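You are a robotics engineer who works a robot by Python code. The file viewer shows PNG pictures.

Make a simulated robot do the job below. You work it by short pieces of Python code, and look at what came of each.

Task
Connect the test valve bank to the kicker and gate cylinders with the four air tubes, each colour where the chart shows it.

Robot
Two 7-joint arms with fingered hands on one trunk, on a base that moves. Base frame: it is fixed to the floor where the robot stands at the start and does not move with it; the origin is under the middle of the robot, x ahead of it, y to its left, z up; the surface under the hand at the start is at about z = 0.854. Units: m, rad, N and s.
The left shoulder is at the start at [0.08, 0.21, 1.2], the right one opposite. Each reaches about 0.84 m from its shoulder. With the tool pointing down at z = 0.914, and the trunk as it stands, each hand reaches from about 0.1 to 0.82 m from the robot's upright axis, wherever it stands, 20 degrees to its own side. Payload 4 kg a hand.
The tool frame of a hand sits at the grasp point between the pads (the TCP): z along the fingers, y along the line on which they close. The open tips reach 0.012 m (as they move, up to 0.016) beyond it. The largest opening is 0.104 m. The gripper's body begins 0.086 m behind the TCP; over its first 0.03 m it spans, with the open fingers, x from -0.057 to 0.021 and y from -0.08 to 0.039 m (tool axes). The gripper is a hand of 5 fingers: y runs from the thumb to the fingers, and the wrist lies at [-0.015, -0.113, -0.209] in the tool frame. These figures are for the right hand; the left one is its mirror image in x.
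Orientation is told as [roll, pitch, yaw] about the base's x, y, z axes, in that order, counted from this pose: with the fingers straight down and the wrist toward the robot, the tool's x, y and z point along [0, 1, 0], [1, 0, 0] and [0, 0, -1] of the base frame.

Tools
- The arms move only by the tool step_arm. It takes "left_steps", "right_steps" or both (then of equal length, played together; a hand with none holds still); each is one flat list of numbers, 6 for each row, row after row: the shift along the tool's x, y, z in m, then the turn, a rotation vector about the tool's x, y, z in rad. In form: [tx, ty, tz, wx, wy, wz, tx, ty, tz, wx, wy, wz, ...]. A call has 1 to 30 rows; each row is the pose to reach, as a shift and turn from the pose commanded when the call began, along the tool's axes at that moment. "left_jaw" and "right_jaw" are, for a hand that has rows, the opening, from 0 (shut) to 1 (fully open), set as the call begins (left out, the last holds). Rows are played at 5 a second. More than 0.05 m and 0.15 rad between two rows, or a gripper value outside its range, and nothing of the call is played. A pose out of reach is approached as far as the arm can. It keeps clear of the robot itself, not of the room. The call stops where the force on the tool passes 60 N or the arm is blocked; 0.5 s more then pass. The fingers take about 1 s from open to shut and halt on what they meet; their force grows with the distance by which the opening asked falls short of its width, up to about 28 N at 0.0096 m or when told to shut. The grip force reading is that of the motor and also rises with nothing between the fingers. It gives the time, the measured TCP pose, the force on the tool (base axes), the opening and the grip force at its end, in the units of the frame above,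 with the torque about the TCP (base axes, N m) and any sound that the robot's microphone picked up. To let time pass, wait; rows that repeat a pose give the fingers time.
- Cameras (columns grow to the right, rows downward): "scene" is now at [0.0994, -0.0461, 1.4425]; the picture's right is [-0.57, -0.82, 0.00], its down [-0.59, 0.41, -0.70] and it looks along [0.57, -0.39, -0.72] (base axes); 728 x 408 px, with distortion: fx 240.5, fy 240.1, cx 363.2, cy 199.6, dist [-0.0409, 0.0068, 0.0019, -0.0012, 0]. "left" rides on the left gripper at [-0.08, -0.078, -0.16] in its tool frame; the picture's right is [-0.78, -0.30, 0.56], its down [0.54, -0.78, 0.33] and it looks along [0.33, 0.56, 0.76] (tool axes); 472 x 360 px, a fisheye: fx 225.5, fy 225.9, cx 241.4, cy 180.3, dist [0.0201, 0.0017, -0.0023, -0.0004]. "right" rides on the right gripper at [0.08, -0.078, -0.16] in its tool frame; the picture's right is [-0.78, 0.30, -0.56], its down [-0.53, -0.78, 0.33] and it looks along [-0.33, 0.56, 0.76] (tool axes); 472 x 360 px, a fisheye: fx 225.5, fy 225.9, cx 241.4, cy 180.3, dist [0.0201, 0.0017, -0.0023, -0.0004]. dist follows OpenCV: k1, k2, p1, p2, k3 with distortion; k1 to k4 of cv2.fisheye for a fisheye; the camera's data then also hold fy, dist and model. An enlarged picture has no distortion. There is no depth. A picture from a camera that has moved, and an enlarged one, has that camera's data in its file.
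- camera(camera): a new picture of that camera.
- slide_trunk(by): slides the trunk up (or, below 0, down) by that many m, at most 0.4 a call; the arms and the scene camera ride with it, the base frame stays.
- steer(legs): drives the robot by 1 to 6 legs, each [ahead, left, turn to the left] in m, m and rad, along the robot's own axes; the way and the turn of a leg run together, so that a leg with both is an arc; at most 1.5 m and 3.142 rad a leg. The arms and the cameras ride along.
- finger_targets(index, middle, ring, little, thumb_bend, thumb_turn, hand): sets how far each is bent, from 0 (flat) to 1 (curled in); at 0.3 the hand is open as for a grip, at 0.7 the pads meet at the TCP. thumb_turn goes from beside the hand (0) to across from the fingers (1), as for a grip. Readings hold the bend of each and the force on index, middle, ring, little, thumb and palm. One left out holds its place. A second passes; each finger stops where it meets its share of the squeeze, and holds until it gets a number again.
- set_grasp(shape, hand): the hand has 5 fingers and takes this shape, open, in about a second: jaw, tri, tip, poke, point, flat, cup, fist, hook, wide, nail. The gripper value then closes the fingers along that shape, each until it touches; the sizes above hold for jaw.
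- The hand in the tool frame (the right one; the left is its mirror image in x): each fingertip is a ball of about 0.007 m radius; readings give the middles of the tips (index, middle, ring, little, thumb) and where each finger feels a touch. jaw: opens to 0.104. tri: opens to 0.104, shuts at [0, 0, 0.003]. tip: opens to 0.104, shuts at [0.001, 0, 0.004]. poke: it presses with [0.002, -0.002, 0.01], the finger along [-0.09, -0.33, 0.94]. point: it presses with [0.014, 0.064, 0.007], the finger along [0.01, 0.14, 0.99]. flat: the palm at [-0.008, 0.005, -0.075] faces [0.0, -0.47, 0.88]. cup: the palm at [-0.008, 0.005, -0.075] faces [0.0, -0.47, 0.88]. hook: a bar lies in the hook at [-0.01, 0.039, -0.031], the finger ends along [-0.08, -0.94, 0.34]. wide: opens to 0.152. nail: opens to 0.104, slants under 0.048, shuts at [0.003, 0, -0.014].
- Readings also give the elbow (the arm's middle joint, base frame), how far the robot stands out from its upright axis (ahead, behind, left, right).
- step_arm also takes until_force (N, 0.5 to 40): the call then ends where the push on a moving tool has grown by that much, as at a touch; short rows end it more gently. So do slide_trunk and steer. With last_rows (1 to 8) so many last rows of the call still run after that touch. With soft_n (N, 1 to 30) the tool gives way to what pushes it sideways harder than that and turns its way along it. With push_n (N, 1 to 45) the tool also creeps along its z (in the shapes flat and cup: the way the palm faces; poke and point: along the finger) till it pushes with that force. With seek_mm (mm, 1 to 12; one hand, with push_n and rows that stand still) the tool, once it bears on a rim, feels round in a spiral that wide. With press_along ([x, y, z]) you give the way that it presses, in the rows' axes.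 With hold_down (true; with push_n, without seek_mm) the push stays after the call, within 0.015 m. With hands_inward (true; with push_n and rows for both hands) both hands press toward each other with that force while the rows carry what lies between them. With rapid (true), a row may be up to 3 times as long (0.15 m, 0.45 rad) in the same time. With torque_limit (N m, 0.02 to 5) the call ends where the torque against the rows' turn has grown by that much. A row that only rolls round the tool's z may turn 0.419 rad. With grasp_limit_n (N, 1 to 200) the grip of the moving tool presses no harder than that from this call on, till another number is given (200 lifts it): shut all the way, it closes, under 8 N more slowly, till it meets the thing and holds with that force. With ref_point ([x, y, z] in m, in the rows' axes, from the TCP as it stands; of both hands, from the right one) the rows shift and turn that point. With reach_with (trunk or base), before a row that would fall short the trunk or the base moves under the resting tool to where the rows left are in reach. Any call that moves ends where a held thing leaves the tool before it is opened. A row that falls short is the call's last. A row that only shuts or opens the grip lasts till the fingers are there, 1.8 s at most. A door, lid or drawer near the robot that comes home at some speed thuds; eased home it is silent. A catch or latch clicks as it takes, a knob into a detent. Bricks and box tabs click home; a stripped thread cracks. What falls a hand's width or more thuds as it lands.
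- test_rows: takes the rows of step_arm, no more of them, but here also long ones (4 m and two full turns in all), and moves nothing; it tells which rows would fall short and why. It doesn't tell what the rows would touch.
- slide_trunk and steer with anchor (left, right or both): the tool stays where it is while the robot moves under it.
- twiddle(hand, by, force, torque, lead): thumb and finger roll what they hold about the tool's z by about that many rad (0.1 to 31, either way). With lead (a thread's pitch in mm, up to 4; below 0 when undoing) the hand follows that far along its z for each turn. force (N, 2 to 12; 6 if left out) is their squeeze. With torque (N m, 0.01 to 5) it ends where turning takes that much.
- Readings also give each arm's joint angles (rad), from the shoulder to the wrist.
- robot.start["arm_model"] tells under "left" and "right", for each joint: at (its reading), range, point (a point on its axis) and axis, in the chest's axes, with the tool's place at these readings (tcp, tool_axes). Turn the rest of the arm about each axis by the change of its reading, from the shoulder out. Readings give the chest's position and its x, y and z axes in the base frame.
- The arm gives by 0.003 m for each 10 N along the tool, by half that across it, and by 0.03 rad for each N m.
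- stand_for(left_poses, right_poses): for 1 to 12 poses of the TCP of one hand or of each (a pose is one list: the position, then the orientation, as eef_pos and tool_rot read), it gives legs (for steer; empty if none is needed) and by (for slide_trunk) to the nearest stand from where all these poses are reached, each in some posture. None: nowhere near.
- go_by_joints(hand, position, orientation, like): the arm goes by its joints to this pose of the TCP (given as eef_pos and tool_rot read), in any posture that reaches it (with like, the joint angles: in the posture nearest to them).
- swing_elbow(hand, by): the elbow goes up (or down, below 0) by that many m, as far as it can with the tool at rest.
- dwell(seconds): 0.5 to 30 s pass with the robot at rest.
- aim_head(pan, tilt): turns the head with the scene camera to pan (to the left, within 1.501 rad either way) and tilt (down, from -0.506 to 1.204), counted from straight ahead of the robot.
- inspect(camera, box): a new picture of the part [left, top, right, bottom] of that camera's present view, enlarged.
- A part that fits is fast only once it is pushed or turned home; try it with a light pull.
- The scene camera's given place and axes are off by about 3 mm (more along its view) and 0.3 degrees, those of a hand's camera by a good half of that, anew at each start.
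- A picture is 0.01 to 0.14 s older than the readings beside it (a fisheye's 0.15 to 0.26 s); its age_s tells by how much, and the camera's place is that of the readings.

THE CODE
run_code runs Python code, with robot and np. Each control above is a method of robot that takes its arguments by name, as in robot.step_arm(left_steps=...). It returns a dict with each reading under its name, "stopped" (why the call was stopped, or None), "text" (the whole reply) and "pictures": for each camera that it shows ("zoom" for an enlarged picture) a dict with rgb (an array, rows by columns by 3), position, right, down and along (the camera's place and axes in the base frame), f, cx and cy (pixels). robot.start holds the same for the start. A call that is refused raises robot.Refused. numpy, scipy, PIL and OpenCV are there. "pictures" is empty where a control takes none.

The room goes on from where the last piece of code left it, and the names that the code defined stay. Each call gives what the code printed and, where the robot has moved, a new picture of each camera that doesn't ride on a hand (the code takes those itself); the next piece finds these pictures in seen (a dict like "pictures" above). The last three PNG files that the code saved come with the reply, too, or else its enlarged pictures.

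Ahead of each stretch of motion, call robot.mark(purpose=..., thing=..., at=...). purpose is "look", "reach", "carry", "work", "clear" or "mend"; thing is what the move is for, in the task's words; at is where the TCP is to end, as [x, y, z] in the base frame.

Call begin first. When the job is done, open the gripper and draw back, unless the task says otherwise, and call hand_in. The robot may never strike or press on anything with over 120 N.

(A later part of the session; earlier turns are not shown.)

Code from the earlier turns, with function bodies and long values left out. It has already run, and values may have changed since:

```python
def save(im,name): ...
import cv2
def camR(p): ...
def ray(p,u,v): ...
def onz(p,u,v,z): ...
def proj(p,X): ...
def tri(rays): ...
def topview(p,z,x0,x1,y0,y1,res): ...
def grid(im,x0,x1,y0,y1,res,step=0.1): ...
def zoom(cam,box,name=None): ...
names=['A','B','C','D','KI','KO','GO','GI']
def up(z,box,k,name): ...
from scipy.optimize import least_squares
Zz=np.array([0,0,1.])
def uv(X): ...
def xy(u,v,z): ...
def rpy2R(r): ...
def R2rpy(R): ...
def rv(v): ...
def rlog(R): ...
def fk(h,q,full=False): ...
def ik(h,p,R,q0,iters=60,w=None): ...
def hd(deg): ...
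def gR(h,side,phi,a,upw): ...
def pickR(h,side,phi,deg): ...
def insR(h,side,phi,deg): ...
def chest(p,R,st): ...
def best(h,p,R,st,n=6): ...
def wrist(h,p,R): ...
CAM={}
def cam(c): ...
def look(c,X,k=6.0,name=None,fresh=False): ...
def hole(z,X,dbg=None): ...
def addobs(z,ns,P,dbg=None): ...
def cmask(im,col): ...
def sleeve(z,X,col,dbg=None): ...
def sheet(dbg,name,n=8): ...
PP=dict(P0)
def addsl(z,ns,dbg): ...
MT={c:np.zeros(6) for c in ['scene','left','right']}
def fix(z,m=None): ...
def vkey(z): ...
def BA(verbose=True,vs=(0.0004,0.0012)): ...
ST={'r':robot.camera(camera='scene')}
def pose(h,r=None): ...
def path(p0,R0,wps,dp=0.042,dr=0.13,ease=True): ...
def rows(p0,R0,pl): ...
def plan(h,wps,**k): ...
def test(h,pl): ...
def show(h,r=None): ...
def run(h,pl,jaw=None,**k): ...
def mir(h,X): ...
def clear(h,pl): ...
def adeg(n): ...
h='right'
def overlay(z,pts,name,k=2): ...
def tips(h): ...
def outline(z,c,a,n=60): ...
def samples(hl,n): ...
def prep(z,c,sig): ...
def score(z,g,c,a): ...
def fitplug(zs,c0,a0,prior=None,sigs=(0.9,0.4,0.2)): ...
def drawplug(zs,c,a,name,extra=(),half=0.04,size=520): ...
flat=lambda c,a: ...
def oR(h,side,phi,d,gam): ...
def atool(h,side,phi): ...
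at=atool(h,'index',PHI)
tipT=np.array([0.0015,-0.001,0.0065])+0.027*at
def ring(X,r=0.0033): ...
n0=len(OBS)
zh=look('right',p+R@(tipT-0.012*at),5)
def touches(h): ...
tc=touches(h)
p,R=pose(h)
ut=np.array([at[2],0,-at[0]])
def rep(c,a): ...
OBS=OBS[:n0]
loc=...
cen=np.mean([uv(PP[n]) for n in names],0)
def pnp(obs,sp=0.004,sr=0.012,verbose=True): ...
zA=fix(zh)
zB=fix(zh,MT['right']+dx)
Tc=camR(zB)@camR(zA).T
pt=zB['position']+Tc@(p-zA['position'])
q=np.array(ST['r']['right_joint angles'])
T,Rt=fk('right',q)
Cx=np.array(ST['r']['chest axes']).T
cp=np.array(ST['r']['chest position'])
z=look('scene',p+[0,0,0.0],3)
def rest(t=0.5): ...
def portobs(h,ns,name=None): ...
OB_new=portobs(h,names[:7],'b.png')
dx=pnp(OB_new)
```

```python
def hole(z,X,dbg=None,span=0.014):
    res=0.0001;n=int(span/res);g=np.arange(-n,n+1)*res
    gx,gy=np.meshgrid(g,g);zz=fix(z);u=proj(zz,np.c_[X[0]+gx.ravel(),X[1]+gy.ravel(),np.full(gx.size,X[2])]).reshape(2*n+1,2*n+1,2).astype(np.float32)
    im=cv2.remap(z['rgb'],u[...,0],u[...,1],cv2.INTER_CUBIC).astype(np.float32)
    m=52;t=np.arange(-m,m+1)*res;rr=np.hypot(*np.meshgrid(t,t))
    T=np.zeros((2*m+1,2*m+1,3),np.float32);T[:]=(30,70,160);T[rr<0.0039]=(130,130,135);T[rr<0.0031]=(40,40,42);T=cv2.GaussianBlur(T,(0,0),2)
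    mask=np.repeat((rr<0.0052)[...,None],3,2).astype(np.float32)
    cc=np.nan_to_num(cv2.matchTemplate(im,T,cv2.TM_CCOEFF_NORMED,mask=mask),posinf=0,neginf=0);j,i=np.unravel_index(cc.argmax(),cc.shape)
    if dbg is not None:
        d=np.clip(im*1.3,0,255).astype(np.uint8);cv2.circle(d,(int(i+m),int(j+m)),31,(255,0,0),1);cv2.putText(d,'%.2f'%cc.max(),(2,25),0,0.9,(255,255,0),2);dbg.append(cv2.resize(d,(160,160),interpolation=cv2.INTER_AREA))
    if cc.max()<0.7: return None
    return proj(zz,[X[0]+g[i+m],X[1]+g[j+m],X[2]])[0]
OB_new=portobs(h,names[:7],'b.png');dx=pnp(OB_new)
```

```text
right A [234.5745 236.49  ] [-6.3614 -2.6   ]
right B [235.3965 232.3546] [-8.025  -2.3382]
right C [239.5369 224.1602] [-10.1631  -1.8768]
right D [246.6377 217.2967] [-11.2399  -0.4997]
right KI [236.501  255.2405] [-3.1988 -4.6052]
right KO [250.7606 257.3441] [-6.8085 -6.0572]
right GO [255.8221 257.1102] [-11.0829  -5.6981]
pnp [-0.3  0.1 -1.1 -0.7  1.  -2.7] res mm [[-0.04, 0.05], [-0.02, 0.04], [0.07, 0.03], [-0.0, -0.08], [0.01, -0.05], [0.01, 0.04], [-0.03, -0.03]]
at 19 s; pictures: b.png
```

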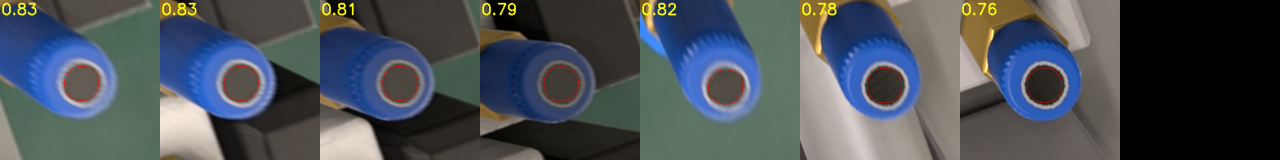

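```python
OBS+=OB_new;BA();dx=pnp(OB_new,0.001,0.003)
p,R=pose(h);tc=touches(h)
zh=look('right',p+R@(tipT-0.012*at),5)
for upv in [-0.007,-0.0055,-0.004,-0.0025]:
    pr=lambda c,a:((R.T@(c-p)@ut-upv)/0.0005)**2+((R.T@a)@ut/0.01)**2
    c,a=fitplug([zh],p+R@(0.004*at+upv*ut+[0,-0.002,0]),R@at,pr);rep(c,a)
    print(score(fix(zh),prep(zh,c,0.2),c,a))
    if upv==-0.004: drawplug([zh],c,a,'a.png',[ring(PP['C']),np.array([PP['C'],PP['C']+[0,0,0.06]])],0.04,900)
print('pinch up',[t@ut for t in tc],[t[1] for t in tc])
```

```text
A [ 0.699  -0.185   0.9065] [0.8 0.6 1.1]
B [ 0.699  -0.225   0.9065] [0.8 0.6 1.1]
B1 [ 0.6716 -0.6174  0.8578] [1.  0.9 1.4]
B2 [ 0.6412 -0.5751  0.8578] [0.9 0.8 1.4]
C [ 0.6989 -0.265   0.9065] [0.8 0.6 1.1]
D [ 0.6989 -0.305   0.9066] [0.8 0.6 1.1]
GI [ 0.5789 -0.3662  0.9063] [0.7 0.6 1.1]
GO [ 0.5789 -0.2781  0.9063] [0.7 0.6 1.1]
KI [ 0.579  -0.1239  0.9063] [0.7 0.6 1.1]
KO [ 0.579  -0.2121  0.9063] [0.7 0.6 1.1]
R1 [0.6908 0.041  0.858 ] [1.  0.8 1.3]
R2 [0.642  0.023  0.8579] [1.  0.8 1.3]
W1 [0.9071 0.1637 0.8584] [1.6 1.1 1.4]
W2 [0.8511 0.1442 0.8584] [1.4 1.  1.4]
Y1 [ 0.9051 -0.0893  0.8586] [1.3 0.9 1.4]
Y2 [ 0.8704 -0.1249  0.8585] [1.2 0.9 1.4]
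scene [-0.4  1.1 -3.  -0.1  2.3  3. ] [1.1 1.2 1.2 1.6 1.5 1.4]
left [ 0.2  0.9 -0.9 -3.  -0.3 -0.3] [0.9 1.  1.4 2.2 1.9 1.8]
right [ 1.4 -0.7  1.2 -1.7 -0.2 -2.7] [0.9 0.5 1.  1.4 1.2 1.2]
[('scene', np.float64(0.1)), ('right', np.float64(0.09)), ('scene', np.float64(0.05)), ('right', np.float64(0.12)), ('scene', np.float64(0.38)), ('right', np.float64(0.44)), ('scene', np.float64(0.42)), ('right', np.float64(0.25)), ('scene', np.float64(0.37)), ('scene', np.float64(0.05)), ('scene', np.float64(0.12)), ('scene', np.float64(0.19)), ('scene', np.float64(0.15)), ('left', np.float64(0.22)), ('left', np.float64(0.47)), ('left', np.float64(0.28)), ('right', np.float64(0.27)), ('right', np.float64(0.04)), ('right', np.float64(0.04)), ('right', np.float64(0.1)), ('right', np.float64(0.04)), ('right', np.float64(0.07)), ('right', np.float64(0.04)), ('right', np.float64(0.05))]
[[ 0.   0.1 -0.  -0.8 -0.1 -0.1]
 [-0.   0.2 -0.1 -0.8 -0.9 -0.1]
 [ 0.1 -0.3  0.3  0.1  0.6  0.1]
 [ 0.1  0.  -0.2  0.2  0.2 -0.7]
 [-0.1  0.  -0.2 -0.  -0.   0. ]
 [ 0.   0.   0.1 -0.   0.2  0.2]]
pnp [ 0.1  0.  -0.2  0.2  0.3 -1.1] res mm [[-0.03, 0.04], [-0.01, 0.03], [0.07, 0.03], [0.01, -0.06], [0.0, -0.04], [-0.01, 0.03], [-0.03, -0.02]]
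centre along 6.6 y -2.0 up -7.0  axis y 0.02 up -0.0  tip-port [ 3.5  0.6 14. ]
0.5904337627878582
centre along 6.2 y -2.7 up -5.5  axis y 0.024 up -0.0  tip-port [ 2.2 -0.4 14.5]
0.5899533962286273
centre along 5.7 y -3.4 up -4.0  axis y 0.029 up 0.0  tip-port [ 0.9 -1.3 15. ]
0.5775491404559455
centre along 5.0 y -4.1 up -2.5  axis y 0.032 up 0.0  tip-port [-0.4 -2.3 15.7]
0.5591899643140725
pinch up [np.float64(-0.002994783567645138), np.float64(-0.004132005335025993)] [np.float64(0.0054), np.float64(-0.0076)]
at 19 s; pictures: a.png
```

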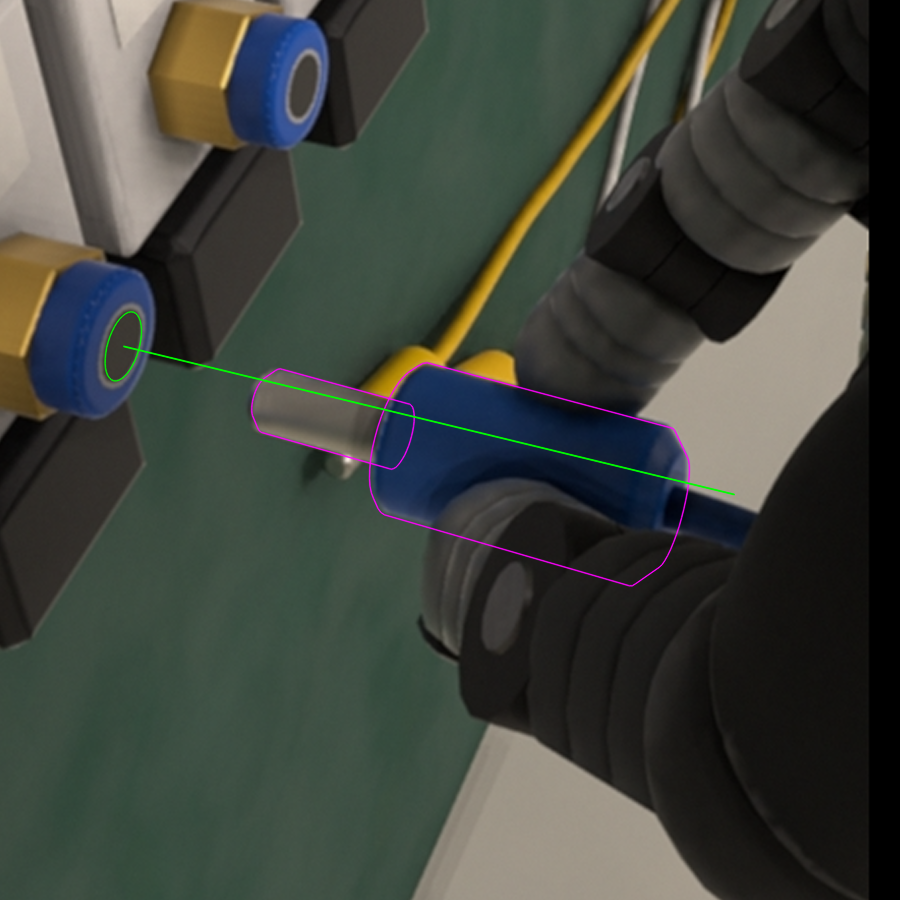

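```python
for au in [-0.15,-0.07,0,0.07,0.15]:
    pr=lambda c,a:((R.T@(c-p)@ut+0.0058)/0.004)**2*0.002+(((R.T@a)@ut-au)/0.01)**2
    a0=R@(at+au*ut);a0/=np.linalg.norm(a0)
    c,a=fitplug([zh],p+R@(0.006*at-0.0058*ut+[0,-0.0026,0]),a0,pr,(0.4,0.15));rep(c,a)
    print(score(fix(zh),prep(zh,c,0.15),c,a))
z=look('right',p+R@(tipT-0.017*at),6)
u=proj(fix(z),p+R@(0.012*at-0.0058*ut+[0,-0.0026,0]))[0].astype(int)
g=(np.clip(z['rgb']/255.,0,1)**0.55*255).astype(np.uint8)[u[1]-80:u[1]+80,u[0]-170:u[0]+170];save(cv2.resize(g,None,fx=3.5,fy=3.5,interpolation=cv2.INTER_CUBIC),'a.png')
```

```text
centre along 6.4 y -2.3 up -6.2  axis y 0.084 up -0.15  tip-port [ 6.3  2.8 14.7]
0.4834814422664031
centre along 6.7 y -1.8 up -7.4  axis y 0.049 up -0.07  tip-port [ 5.4  2.  14.1]
0.5010255193715791
centre along 6.5 y -2.2 up -6.6  axis y 0.022 up 0.0  tip-port [ 3.2  0.3 14.2]
0.5224681268729782
centre along 6.7 y -1.8 up -7.5  axis y -0.007 up 0.07  tip-port [ 2.3 -0.3 14.1]
0.5662500811779346
centre along 6.8 y -1.7 up -7.7  axis y -0.04 up 0.15  tip-port [ 0.6 -1.6 14.2]
0.5470990425705904
at 19 s; pictures: a.png
```

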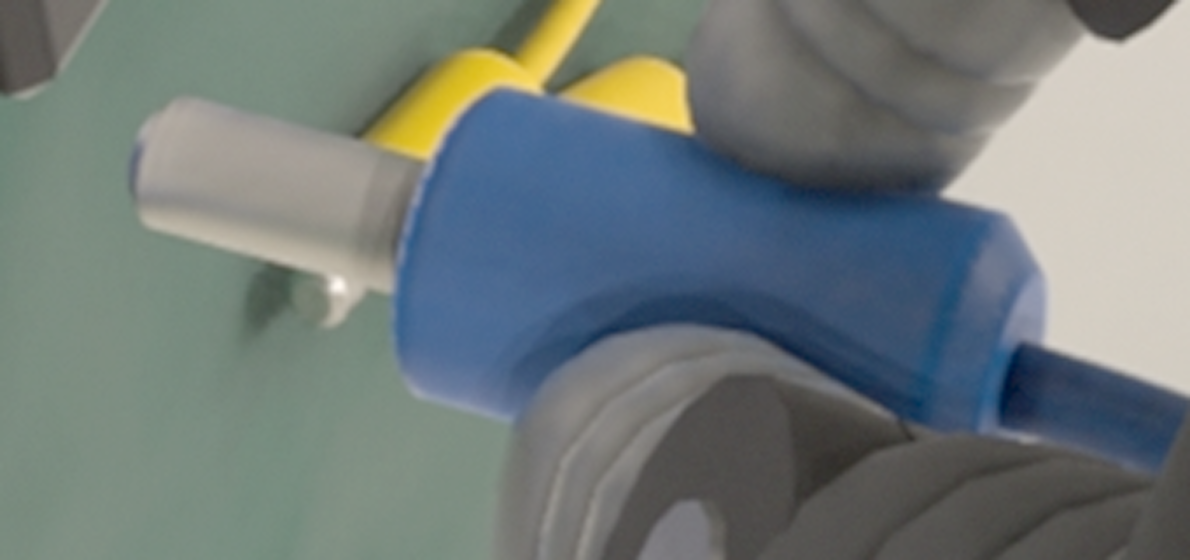

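```python
def align(h,cT,aT,port,psi_keep=True):
    p,R=pose(h);aw=R@aT;ax=np.cross(aw,-Zz);s=np.linalg.norm(ax)
    Rn=rv(ax/s*np.arcsin(s))@R if s>1e-6 else R
    return (lambda d:(port+np.array([0,0,d])-Rn@(cT+0.027*aT),Rn))
cT=0.0065*at-0.0069*ut+np.array([0,-0.002,0]);aT=at+0.07*ut+np.array([0,-0.007,0]);aT/=np.linalg.norm(aT)
A_=align(h,cT,aT,PP['C'])
print(uv(A_(0.014)[0])-uv(p))
robot.mark(purpose='work',thing='push blue tube into valve C',at=list(A_(-0.014)[0]))
pl=[A_(d) for d in [0.009,0.004,0.0015,-0.001,-0.004,-0.007,-0.010,-0.013,-0.016]]
r=run(h,pl,until_force=5)
r=rest();show(h)
def tipnow(h,port):
    p,R=pose(h);return np.round(uv(p+R@(cT+0.027*aT)-port)*1000,1)
print('tip-port',tipnow(h,PP['C']))
p,R=pose(h);zh=look('right',p+R@(cT+0.012*aT),5);drawplug([zh],p+R@cT,R@aT,'a.png',[ring(PP['C']),np.array([PP['C'],PP['C']+[0,0,0.06]])],0.04,900)
```

```text
[-0.0039 -0.     -0.0006]
t 20.9 stop: stopped in row 8 (right hand): the force on the tool changed by as much as was asked; the commanded pose now lies on the row's line, as far along as the tool got uv [ 0.6906 -0.2642  0.9326] F [ 0.4  0.  -1.9] T [0.0, 0.02, 0.0] w 0.0065 g 23.2 ff [18.7, 0.0, 0.1, 0.0, 16.9, 0.0]
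  tips [0.001, 0.0085, 0.0046] [0.0011, -0.0111, 0.0018] q [1.15, 0.679, -1.429, 1.881, 1.257, -0.976, -1.724] elb [ 0.327  -0.5603  0.9626]
  >> right_touch: [[-0.0001, 0.0051, 0.0035], -, -, -, [-0.0012, -0.0073, 0.0033]]
  >> right joints allow a turn about the tool's z of: [1.047, -3.84]
  >> stopped in row 8 (right hand): the force on the tool changed by as much as was asked; the commanded pose now lies on the row's line, as far along as the tool got
t 21.4 stop: None uv [ 0.6908 -0.2653  0.9335] F [-0.9 -0.4 -1. ] T [0.02, 0.03, -0.01] w 0.0065 g 13.1 ff [10.9, 0.1, 0.1, 0.0, 9.2, 0.1]
  tips [0.0018, 0.0092, 0.0043] [0.0009, -0.0122, 0.0021] q [1.148, 0.681, -1.426, 1.88, 1.26, -0.976, -1.728] elb [ 0.3315 -0.5634  0.9621]
  >> left_mean force: [0.33, 0.17, 0.17]
  >> right_mean force: [-0.02, 0.25, -0.91]
  >> right_touch: [[0.0014, 0.0059, 0.0048], -, -, -, [0.0007, -0.0061, 0.0049]]
tip-port [-0.5 -0.5 -6. ]
at 21 s; pictures: scene, a.png
```

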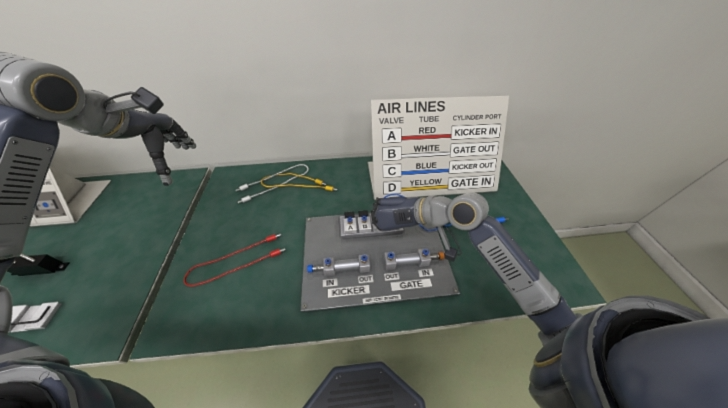

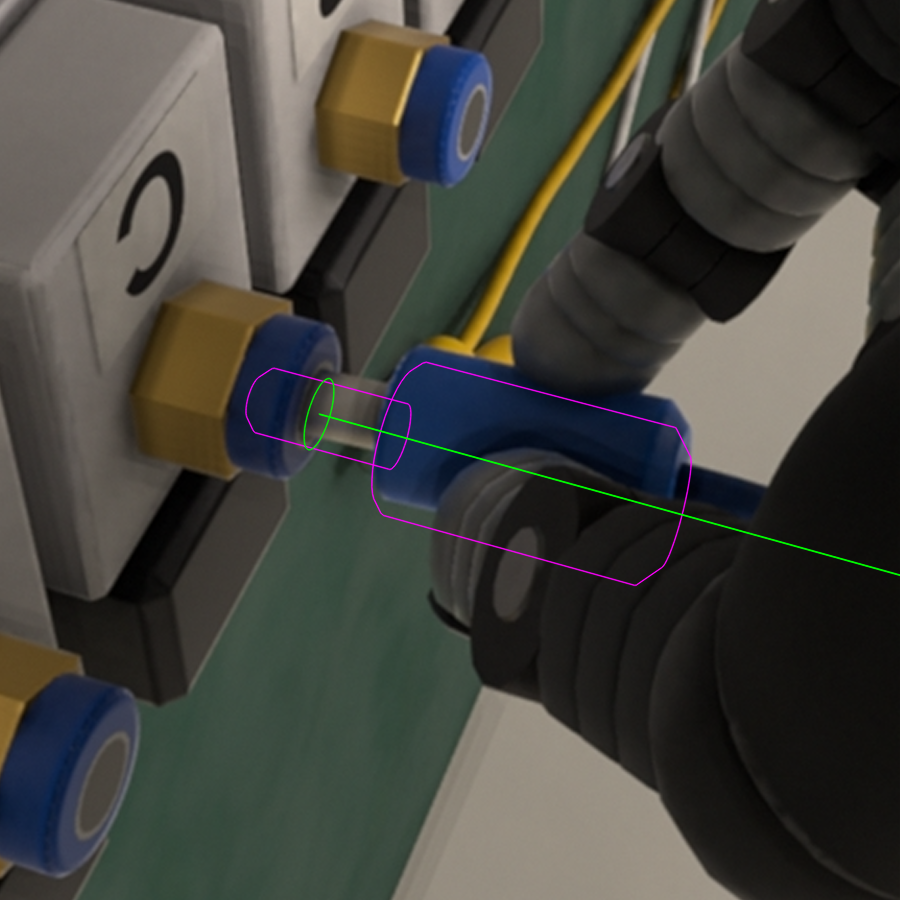

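```python
def inhole(zh,port,d0,name=None):
    # plug whose axis passes through the port's mouth; d0 = guess of depth
    pr=lambda c,a:(np.linalg.norm(np.cross(port-c,a))/0.001)**2*0.05+0.3*((a[:2]**2).sum())
    best_=None
    zz=fix(zh);vd=port-zz['position'];vd[2]=0;vd/=np.linalg.norm(vd);sd=np.cross(Zz,vd)
    for tl in (-0.08,0,0.08):
        a0=-Zz+tl*sd;a0/=np.linalg.norm(a0)
        c,a=fitplug([zh],port-a0*(0.027-d0),a0,pr);s=score(zz,prep(zh,c,0.2),c,a)
        if best_ is None or s>best_[0]: best_=(s,c,a)
    s,c,a=best_
    print('depth',round((port[2]-(c+0.027*a)[2])*1000,1),'lean side',round(a@sd,3),'lean away',round(a@vd,3),'centre off',np.round(uv(c-port)*1000,1),round(s,2))
    if name: drawplug([zh],c,a,name,[ring(port),np.array([port,port+[0,0,0.06]])],0.04,800)
    return c,a,sd
c,a,sd=inhole(zh,PP['C'],0.006)
off=((PP['C']-c)@sd)*sd;print(uv(off))
p,R=pose(h)
r=run(h,[(p+off,R)]*6,push_n=12,press_along=[float(x) for x in R.T@(-Zz)])
print('tip-port',tipnow(h,PP['C']))
p,R=pose(h);zh=look('right',p+R@(cT+0.012*aT),5);c,a,sd=inhole(zh,PP['C'],0.013,'a.png')
```

```text
depth 7.2 lean side -0.057 lean away -0.104 centre off [ 0.4  2.7 19.6] 0.49
[ 0.0012 -0.0016 -0.    ]
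t 23.1 stop: None uv [ 0.6888 -0.2666  0.9258] F [-7.5 -1.8  7.2] T [0.03, -0.01, -0.05] w 0.0057 g 19.1 ff [12.8, 0.0, 0.0, 0.0, 13.7, 0.1]
  tips [0.0052, 0.0057, 0.003] [0.0023, -0.0058, 0.0011] q [1.171, 0.66, -1.445, 1.866, 1.265, -0.969, -1.766] elb [ 0.3272 -0.5561  0.9579]
  >> left_mean force: [-0.03, 0.02, -0.01]
  >> right_mean force: [-4.15, 0.97, 7.14]
  >> right_touch: [[0.0006, 0.0051, 0.0079], -, -, -, [-0.0008, -0.0048, 0.005]]
  >> right joints allow a turn about the tool's z of: [1.047, -3.84]
tip-port [ -2.4  -1.7 -13.7]
depth 15.2 lean side 0.002 lean away -0.032 centre off [-0.1  0.7 11.8] 0.27
at 23 s; pictures: scene, a.png
```

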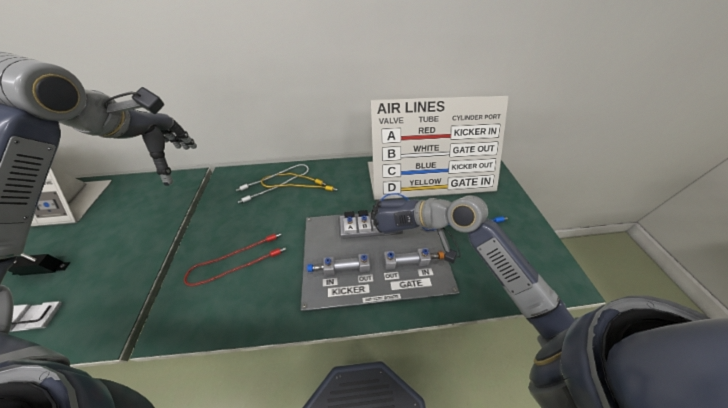

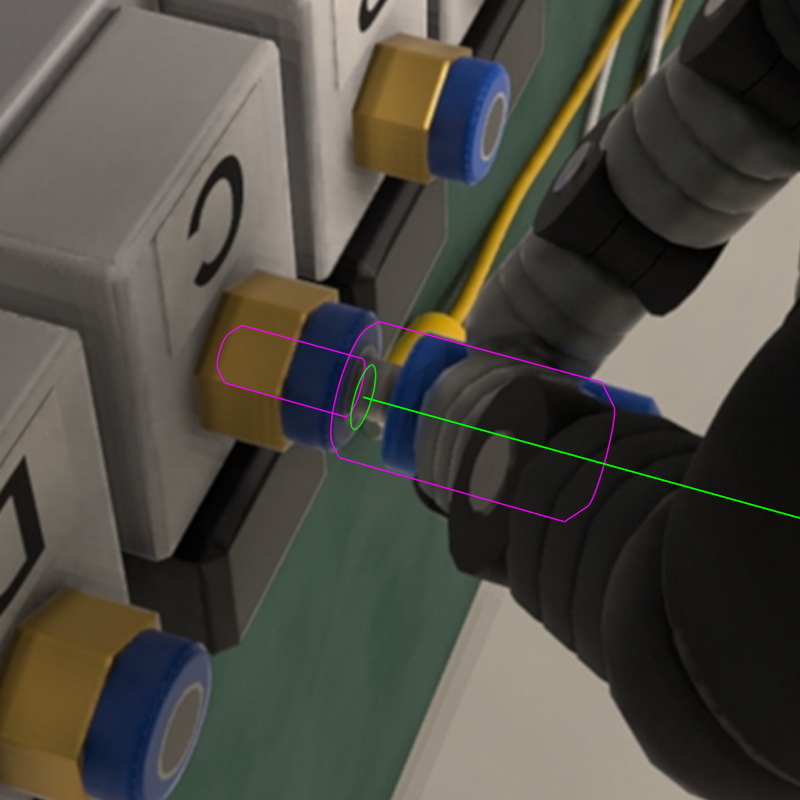

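```python
print(r['text'].split('head pan')[1])
robot.mark(purpose='mend',thing='grip blue plug in valve C anew',at=list(PP['C']+[0,0,0.02]))
p,R=pose(h)
r=run(h,[(p,R)]*3,jaw=0.23)
p,R=pose(h);zh=look('right',PP['C']+[0,0,0.015],5);c,a,sd=inhole(zh,PP['C'],0.010,'a.png')
print([uv(t-PP['C']) for t in tips(h)])
z=look('scene',xy(0.65,-0.42,0.9),2.5,'b.png')
```

```text
, tilt: [-0.098, 0.848]
t 25.4 stop: None uv [ 0.6877 -0.2664  0.9256] F [0.1 0.9 1.1] T [0.03, 0.0, 0.03] w 0.0226 g 0.1 ff [0.0, 0.0, 0.0, 0.0, 0.0, 0.0]
  tips [0.0003, 0.0181, 0.004] [-0.0002, -0.0203, 0.0029] q [1.178, 0.658, -1.449, 1.876, 1.264, -0.979, -1.759] elb [ 0.3207 -0.558   0.9602]
  >> left_mean force: [0.02, -0.07, 0.07]
  >> right_mean force: [-1.52, 0.0, -0.13]
  >> right joints allow a turn about the tool's z of: [1.047, -3.84]
depth 9.4 lean side 0.006 lean away -0.105 centre off [ 1.2  1.5 17.4] 0.7
[array([-0.013 ,  0.0169,  0.0164]), array([-0.0036, -0.0203,  0.0174])]
at 25 s; pictures: scene, a.png, b.png
```

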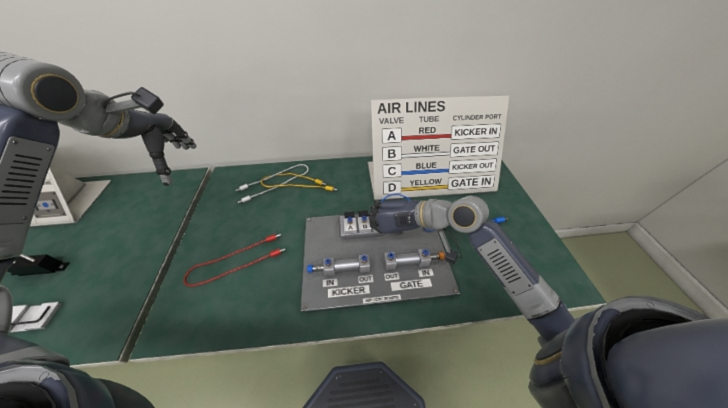

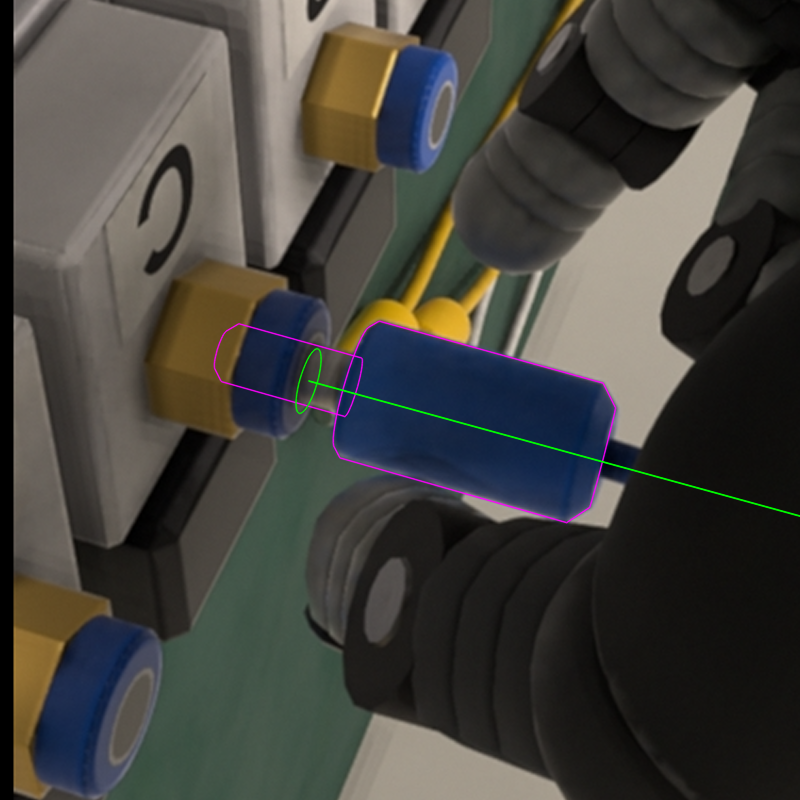

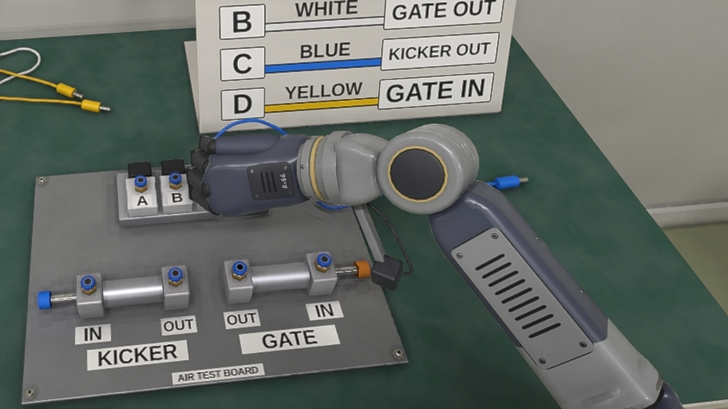

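```python
p,R=pose(h);upw=R@ut
PC=np.array([0.0004,-0.001,0.0038])
pt=PP['C']+[0,0,0.021]-0.001*upw-R@PC;print(uv(pt-p))
r=run(h,[(pt,R)]*2)
p,R=pose(h);print(uv(p-pt))
r=run(h,[(p,R)]*2,jaw=0)
p,R=pose(h);zh=look('right',PP['C']+[0,0,0.015],5);drawplug([zh],PP['C']+[0,0,0.0175],-Zz,'a.png',[ring(PP['C'])],0.04,800)
print([uv(p+R@t-PP['C']) for t in touches(h)])
```

```text
[0.0092 0.0019 0.0047]
t 26.3 stop: None uv [ 0.7001 -0.2642  0.9257] F [0.3 0.  0.3] T [0.0, 0.04, 0.01] w 0.0226 g 0.0 ff [0.1, 0.0, 0.0, 0.1, 0.1, 0.0]
  tips [0.0003, 0.0181, 0.004] [0.0001, -0.0201, 0.0046] q [1.114, 0.684, -1.407, 1.831, 1.279, -0.967, -1.758] elb [ 0.3384 -0.562   0.9628]
  >> right joints allow a turn about the tool's z of: [1.047, -3.84]
[ 0.0031  0.0003 -0.0046]
t 28.0 stop: None uv [ 0.7022 -0.2654  0.9262] F [4.  1.5 0.7] T [0.02, -0.02, 0.04] w 0.0077 g 27.8 ff [21.7, 0.0, 0.1, 0.0, 21.3, 0.1]
  tips [0.0016, 0.0091, 0.003] [0.0, -0.008, 0.0016] q [1.112, 0.684, -1.405, 1.827, 1.279, -0.963, -1.759] elb [ 0.3388 -0.5593  0.9638]
  >> left_mean force: [0.25, 0.15, 0.03]
  >> right_mean force: [1.51, -0.04, 0.23]
  >> right_touch: [[0.0031, 0.0068, 0.0005], -, -, -, [0.0018, -0.0044, -0.0007]]
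  >> right joints allow a turn about the tool's z of: [1.047, -3.84]
[array([0.    , 0.0057, 0.0169]), array([ 0.0028, -0.0051,  0.0187])]
at 28 s; pictures: scene, a.png
```

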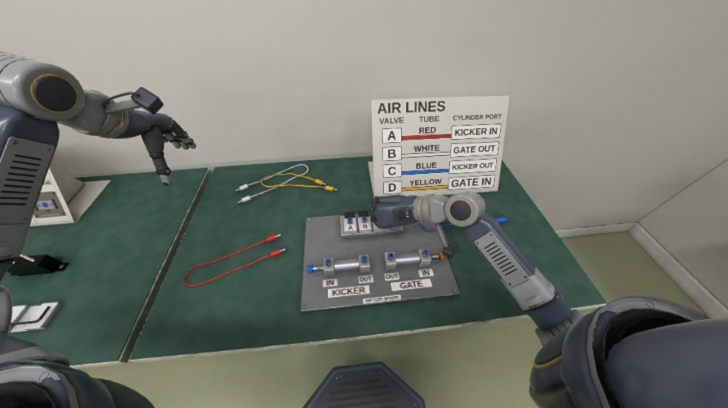

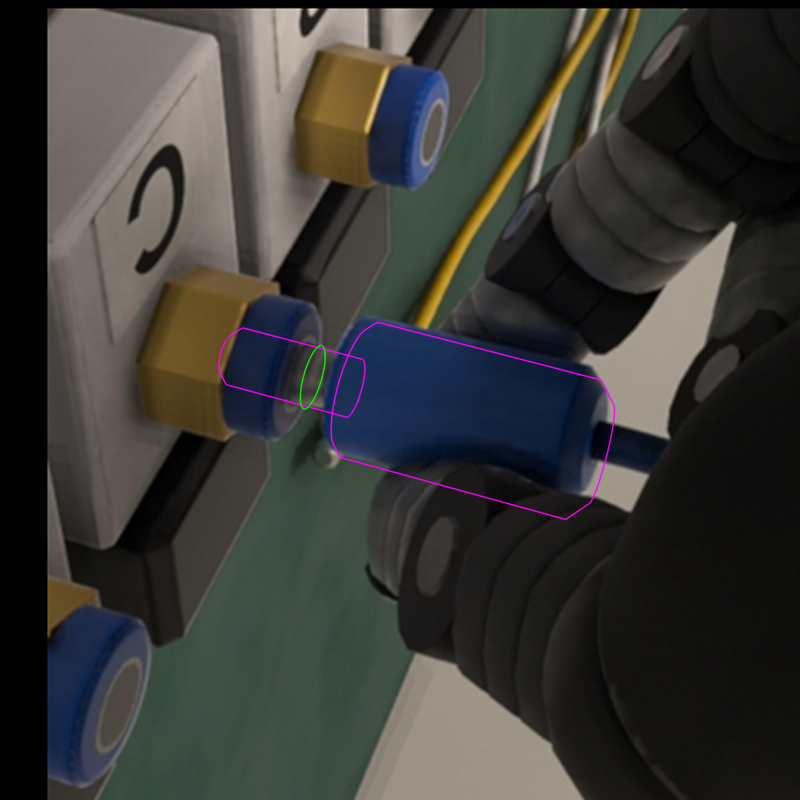

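```python
robot.mark(purpose='work',thing='push blue tube home in valve C',at=list(p+[0,0,-0.005]))
p,R=pose(h);b=0.0015*upw
r=run(h,[(p+b+[0,0,-d],R) for d in [0.001,0.003,0.005,0.0065,0.0075,0.0075,0.0075]],until_force=22)
p,R=pose(h);zh=look('right',PP['C']+[0,0,0.015],5);drawplug([zh],PP['C']+[0,0,0.013],-Zz,'a.png',[ring(PP['C'])],0.04,800)
print([uv(p+R@t-PP['C']) for t in touches(h)])
```

```text
t 29.5 stop: None uv [ 0.7025 -0.2625  0.924 ] F [ 6.9  1.1 11.7] T [0.12, 0.0, 0.0] w 0.0074 g 28.0 ff [23.6, 0.0, 0.0, 0.0, 22.6, 0.1]
  tips [0.0016, 0.0091, 0.003] [-0.0008, -0.0077, 0.0011] q [1.122, 0.67, -1.412, 1.826, 1.279, -0.953, -1.777] elb [ 0.3354 -0.5602  0.961 ]
  >> left_mean force: [0.42, -0.04, 0.14]
  >> right_mean force: [6.54, -1.1, 11.63]
  >> right_touch: [[0.0024, 0.0064, 0.0004], -, -, -, [0.0002, -0.0038, -0.0022]]
  >> right joints allow a turn about the tool's z of: [1.047, -3.84]
[array([0.0008, 0.0083, 0.0154]), array([ 0.0028, -0.0017,  0.0186])]
at 30 s; pictures: scene, a.png
```

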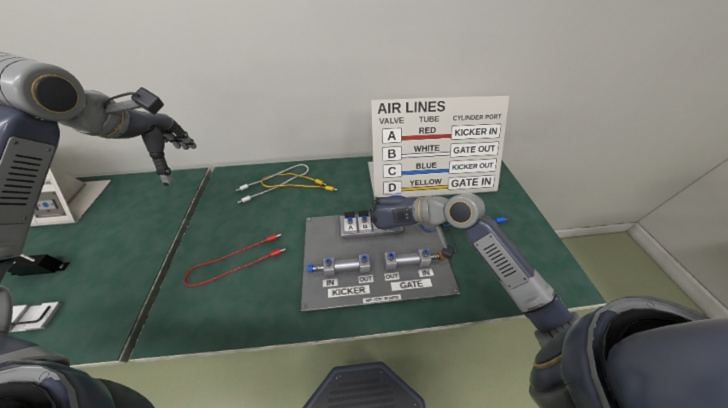

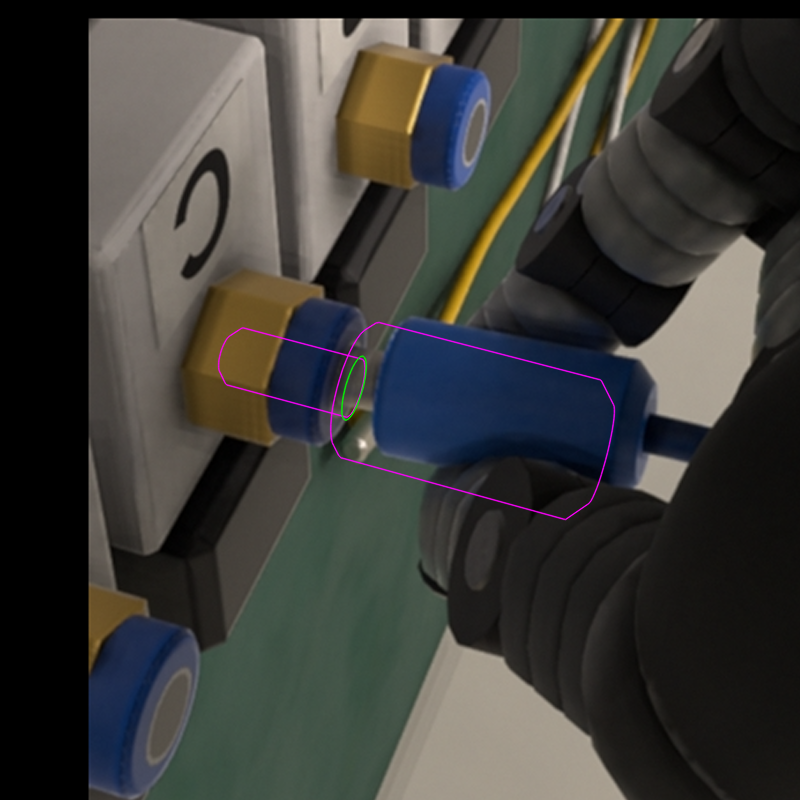

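```python
def nudge(h,ds,**k):
    p,R=pose(h);return run(h,[(p+xy(*d)*0.001,R) for d in ds],**k)
def peek(h,n,d=0.014,name='a.png'):
    zh=look(h,PP[n]+[0,0,0.015],5);drawplug([zh],PP[n]+[0,0,0.027-d],-Zz,name,[ring(PP[n])],0.04,700);return zh
r=nudge(h,[(2,-1,0),(3,-1.5,-0.5),(3,-1.5,-0.5),(3,-1.5,-0.5)])
zh=peek(h,'C')
```

```text
t 30.4 stop: None uv [ 0.704  -0.2637  0.923 ] F [ 3.9  1.8 11.5] T [0.09, 0.02, 0.01] w 0.0073 g 27.9 ff [22.7, 0.1, 0.1, 0.0, 22.0, 0.1]
  tips [0.0016, 0.0091, 0.003] [-0.0009, -0.0061, 0.0009] q [1.119, 0.67, -1.408, 1.817, 1.281, -0.949, -1.787] elb [ 0.3355 -0.558   0.9599]
  >> left_mean force: [-0.32, 0.0, -0.62]
  >> right_mean force: [4.64, 1.01, 11.34]
  >> right_touch: [[0.0034, 0.0078, -0.001], -, -, -, [0.0016, -0.0032, -0.0022]]
  >> right joints allow a turn about the tool's z of: [1.047, -3.84]
at 30 s; pictures: scene, a.png
```

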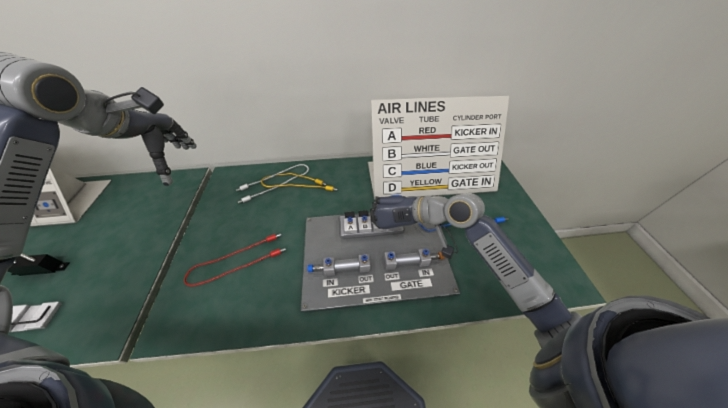

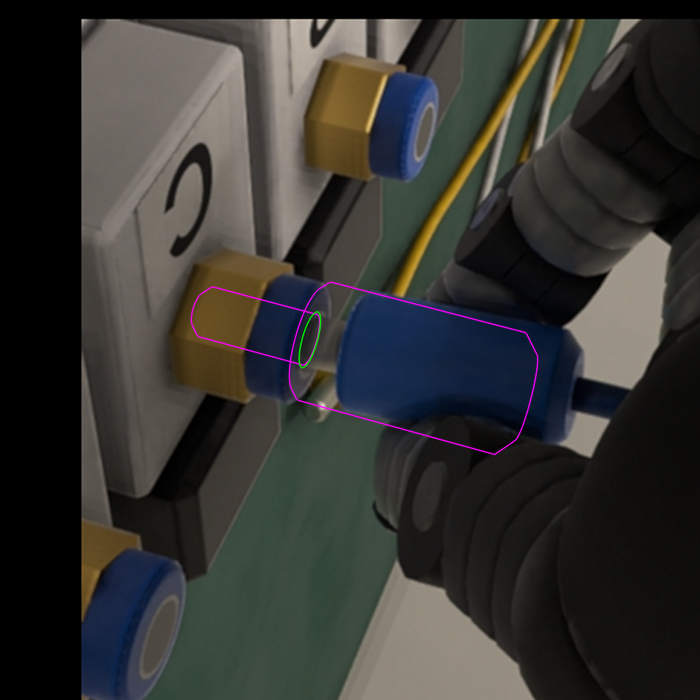

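```python
CMD={'right':None,'left':None}
CMD['right']=(xy(0.7017,-0.2661,0.9177),pose('right')[1])
def cpose(h): return CMD[h] if CMD[h] is not None else pose(h)
def plan(h,wps,**k):
    p0,R0=cpose(h);return path(p0,R0,wps,**k)
def run(h,pl,jaw=None,**k):
    p0,R0=cpose(h);a={h+'_steps':rows(p0,R0,pl)}
    if jaw is not None: a[h+'_jaw']=float(jaw)
    r=robot.step_arm(**a,**k);ST['r']=r;CAM.clear();show(h)
    CMD[h]=pl[-1] if (r['stopped'] is None and 'push_n' not in k) else None
    if CMD[h] is not None: print('  meas-cmd',np.round(uv(pose(h)[0]-CMD[h][0])*1000,1),np.round(uv(rlog(pose(h)[1]@CMD[h][1].T))*1000))
    return r
def nudge(h,ds,**k):
    p,R=cpose(h);return run(h,[(p+xy(*d)*0.001,R) for d in ds],**k)
def tcw(h,n):
    p,R=pose(h);return [np.round(uv(p+R@t-PP[n])*1000,1) for t in touches(h)]
robot.mark(purpose='mend',thing='grip blue plug in valve C on its axis',at=list(PP['C']+[0,0,0.025]))
p,R=cpose(h);NP=0.0026*at-0.0012*ut
pt=PP['C']+[0,0,0.022]-R@NP;print(uv(pt))
r=run(h,[(p+[0,0,0.004],R),(0.5*(p+pt)+[0,0,0.002],R),(pt,R),(pt,R)],jaw=0.22)
CMD[h]=None
p,R=pose(h);print([np.round(uv(t-PP['C'])*1000,1) for t in tips(h)])
zh=peek(h,'C',0.0095)
```

```text
[ 0.6976 -0.2654  0.931 ]
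t 31.7 stop: None uv [ 0.6998 -0.2653  0.9307] F [ 0.  -0.1 -0.7] T [0.01, 0.01, 0.0] w 0.0248 g 0.1 ff [0.0, 0.1, 0.0, 0.0, 0.1, 0.0]
  tips [-0.0002, 0.0187, 0.004] [0.0, -0.0206, 0.0029] q [1.119, 0.682, -1.403, 1.848, 1.269, -0.972, -1.745] elb [ 0.3376 -0.5593  0.966 ]
  >> right joints allow a turn about the tool's z of: [1.047, -3.84]
  meas-cmd [ 2.2  0.  -0.3] [-10.   8.   2.]
[array([-0.8, 18.6, 21.8]), array([  8.4, -19.7,  22.4])]
at 32 s; pictures: scene, a.png
```

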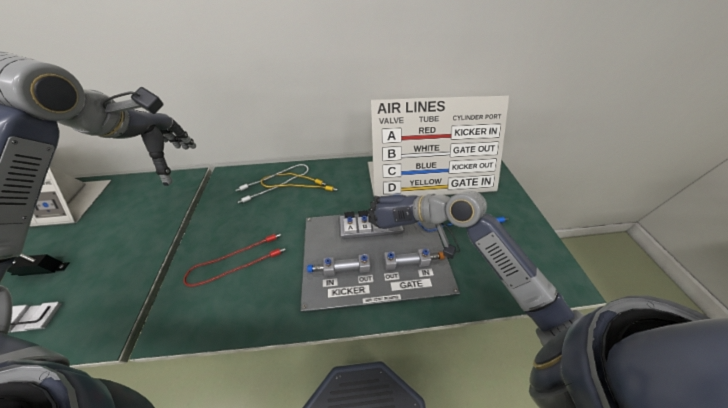

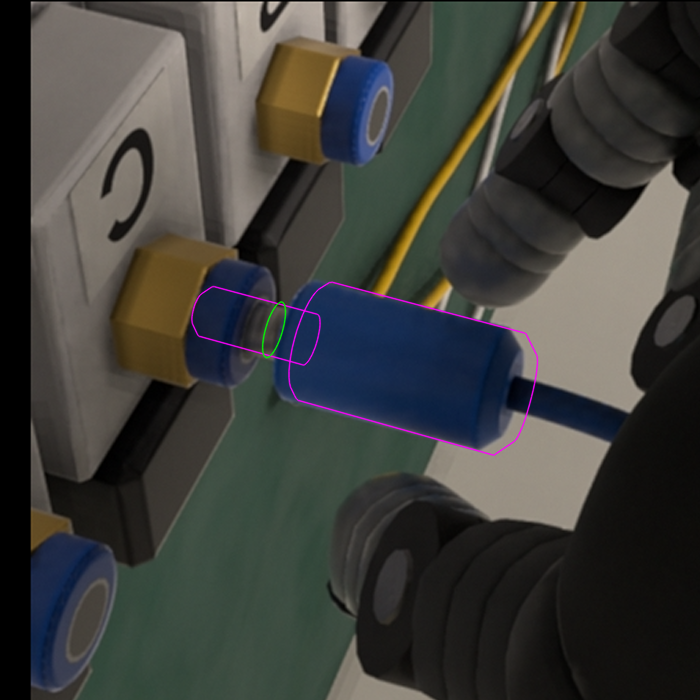

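```python
r=nudge(h,[(-2.3,0,-0.5),(-2.3,0,-0.5)])
r=nudge(h,[(0,0,0)]*2,jaw=0);print(tcw(h,'C'))
zh=peek(h,'C',0.0095)
```

```text
t 32.2 stop: None uv [ 0.6967 -0.265   0.9305] F [0.3 1.2 0.6] T [-0.01, 0.03, 0.0] w 0.0248 g 0.0 ff [0.0, 0.0, 0.0, 0.0, 0.0, 0.1]
  tips [-0.0002, 0.0187, 0.004] [0.0, -0.0206, 0.0029] q [1.129, 0.677, -1.408, 1.855, 1.264, -0.976, -1.745] elb [ 0.334  -0.5605  0.9634]
  >> right joints allow a turn about the tool's z of: [1.047, -3.84]
  meas-cmd [-0.8  0.4  0.3] [ 2.  1. -2.]
t 33.9 stop: None uv [ 0.6973 -0.2646  0.9299] F [3.3 0.1 0.5] T [-0.05, 0.0, -0.05] w 0.0084 g 28.2 ff [27.3, 0.0, 0.0, 0.0, 27.1, 0.0]
  tips [0.0011, 0.0108, 0.0034] [0.0004, -0.0109, 0.0016] q [1.127, 0.677, -1.408, 1.855, 1.265, -0.974, -1.747] elb [ 0.3343 -0.5629  0.9607]
  >> left_mean force: [0.19, -0.04, -0.14]
  >> right_mean force: [0.86, -0.24, 0.32]
  >> right_touch: [[0.0012, 0.0064, 0.0028], -, -, -, [0.0012, -0.0066, 0.0025]]
  >> right joints allow a turn about the tool's z of: [1.047, -3.84]
  meas-cmd [-0.2  0.7 -0.3] [ 2.  1. -2.]
[array([-1.8,  6.9, 20.7]), array([ 1.3, -5.7, 20.9])]
at 34 s; pictures: scene, a.png
```

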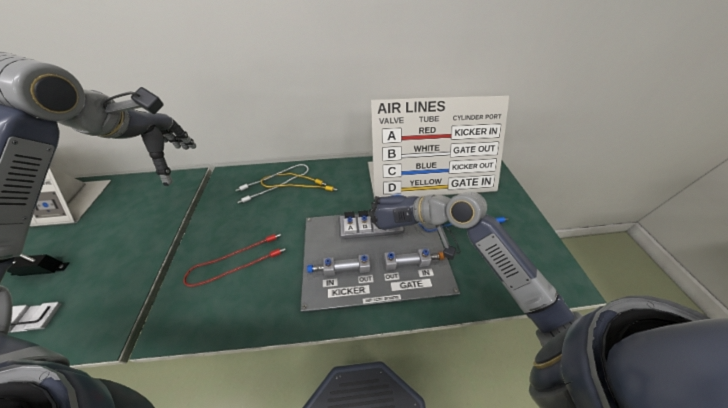

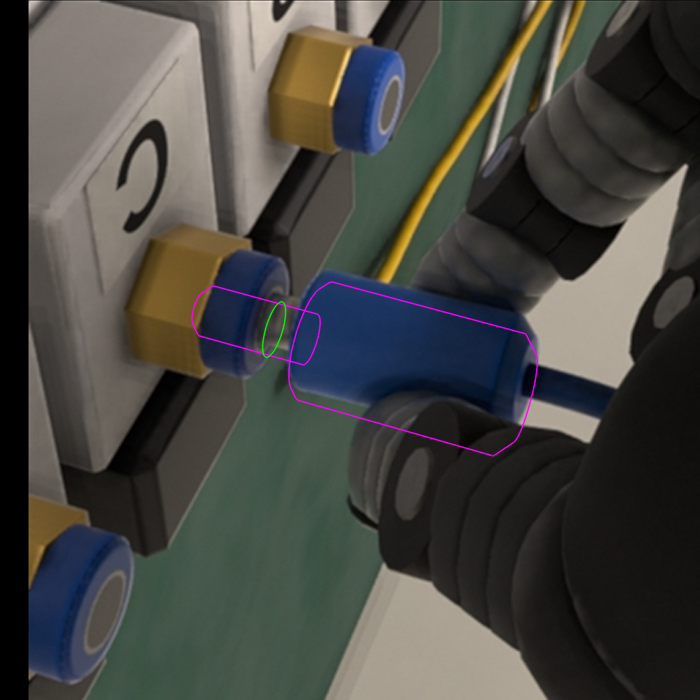

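```python
robot.mark(purpose='work',thing='push blue tube home in valve C',at=list(PP['C']+[0,0,0.02]))
c_hold=cpose(h)
r=nudge(h,[(0.08*d,-0.38*d-0.3,-d) for d in [3,6,8,10,11,11,11]],until_force=30);print(tcw(h,'C'))
zh=peek(h,'C',0.014)
```

```text
t 35.5 stop: None uv [ 0.6968 -0.2653  0.9278] F [ 2.3  3.9 14.3] T [0.14, -0.01, 0.01] w 0.0085 g 27.9 ff [29.3, 0.0, 0.0, 0.0, 25.1, 0.0]
  tips [0.001, 0.0111, 0.0044] [-0.0013, -0.0103, 0.0023] q [1.148, 0.661, -1.417, 1.841, 1.286, -0.965, -1.792] elb [ 0.3276 -0.5557  0.96  ]
  >> left_mean force: [0.29, -0.04, -0.29]
  >> right_mean force: [3.48, 3.41, 14.07]
  >> right_touch: [[0.0004, 0.0078, 0.0033], -, -, -, [-0.0008, -0.0053, 0.0009]]
  >> right joints allow a turn about the tool's z of: [1.047, -3.84]
  meas-cmd [-1.6  4.5  8.6] [ 11. -11.   1.]
[array([-1.8,  7.8, 19. ]), array([ 0.4, -5.2, 21.3])]
at 36 s; pictures: scene, a.png
```

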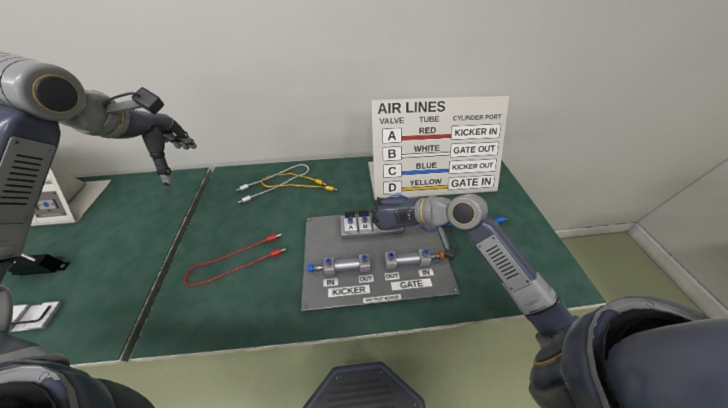

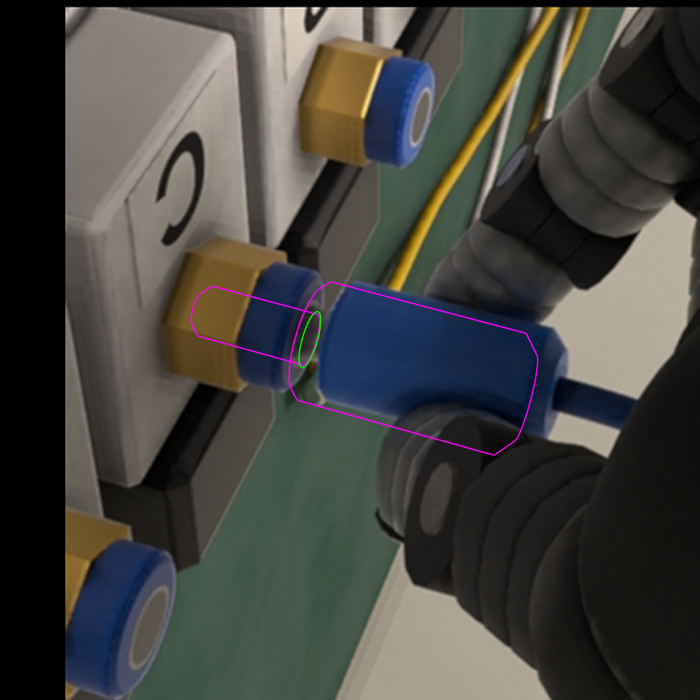

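```python
r=nudge(h,[(0.2*d+0.5,-0.2*d+0.8,-d) for d in [2,4,6,7.5,7.5,7.5]]);print(tcw(h,'C'))
zh=peek(h,'C',0.014)
```

```text
t 36.8 stop: None uv [ 0.6999 -0.2655  0.9225] F [ 0.9  5.  19.1] T [0.2, -0.04, -0.07] w 0.0086 g 28.0 ff [29.7, 0.0, 0.0, 0.0, 24.3, 0.1]
  tips [0.0009, 0.012, 0.0036] [-0.0021, -0.009, 0.0024] q [1.152, 0.649, -1.422, 1.826, 1.29, -0.958, -1.815] elb [ 0.3243 -0.5532  0.9573]
  >> left_mean force: [0.01, 0.08, -0.21]
  >> right_mean force: [2.17, 5.01, 18.52]
  >> right_touch: [[0.0017, 0.0084, 0.0032], -, -, -, [-0.001, -0.0052, 0.0011]]
  >> right joints allow a turn about the tool's z of: [1.047, -3.84]
  >> heard: snap
  meas-cmd [-0.5  5.  10.8] [ 16. -10.  -0.]
[array([ 0.2,  8. , 12.8]), array([ 3.7, -5.2, 16. ])]
at 37 s; pictures: scene, a.png
```

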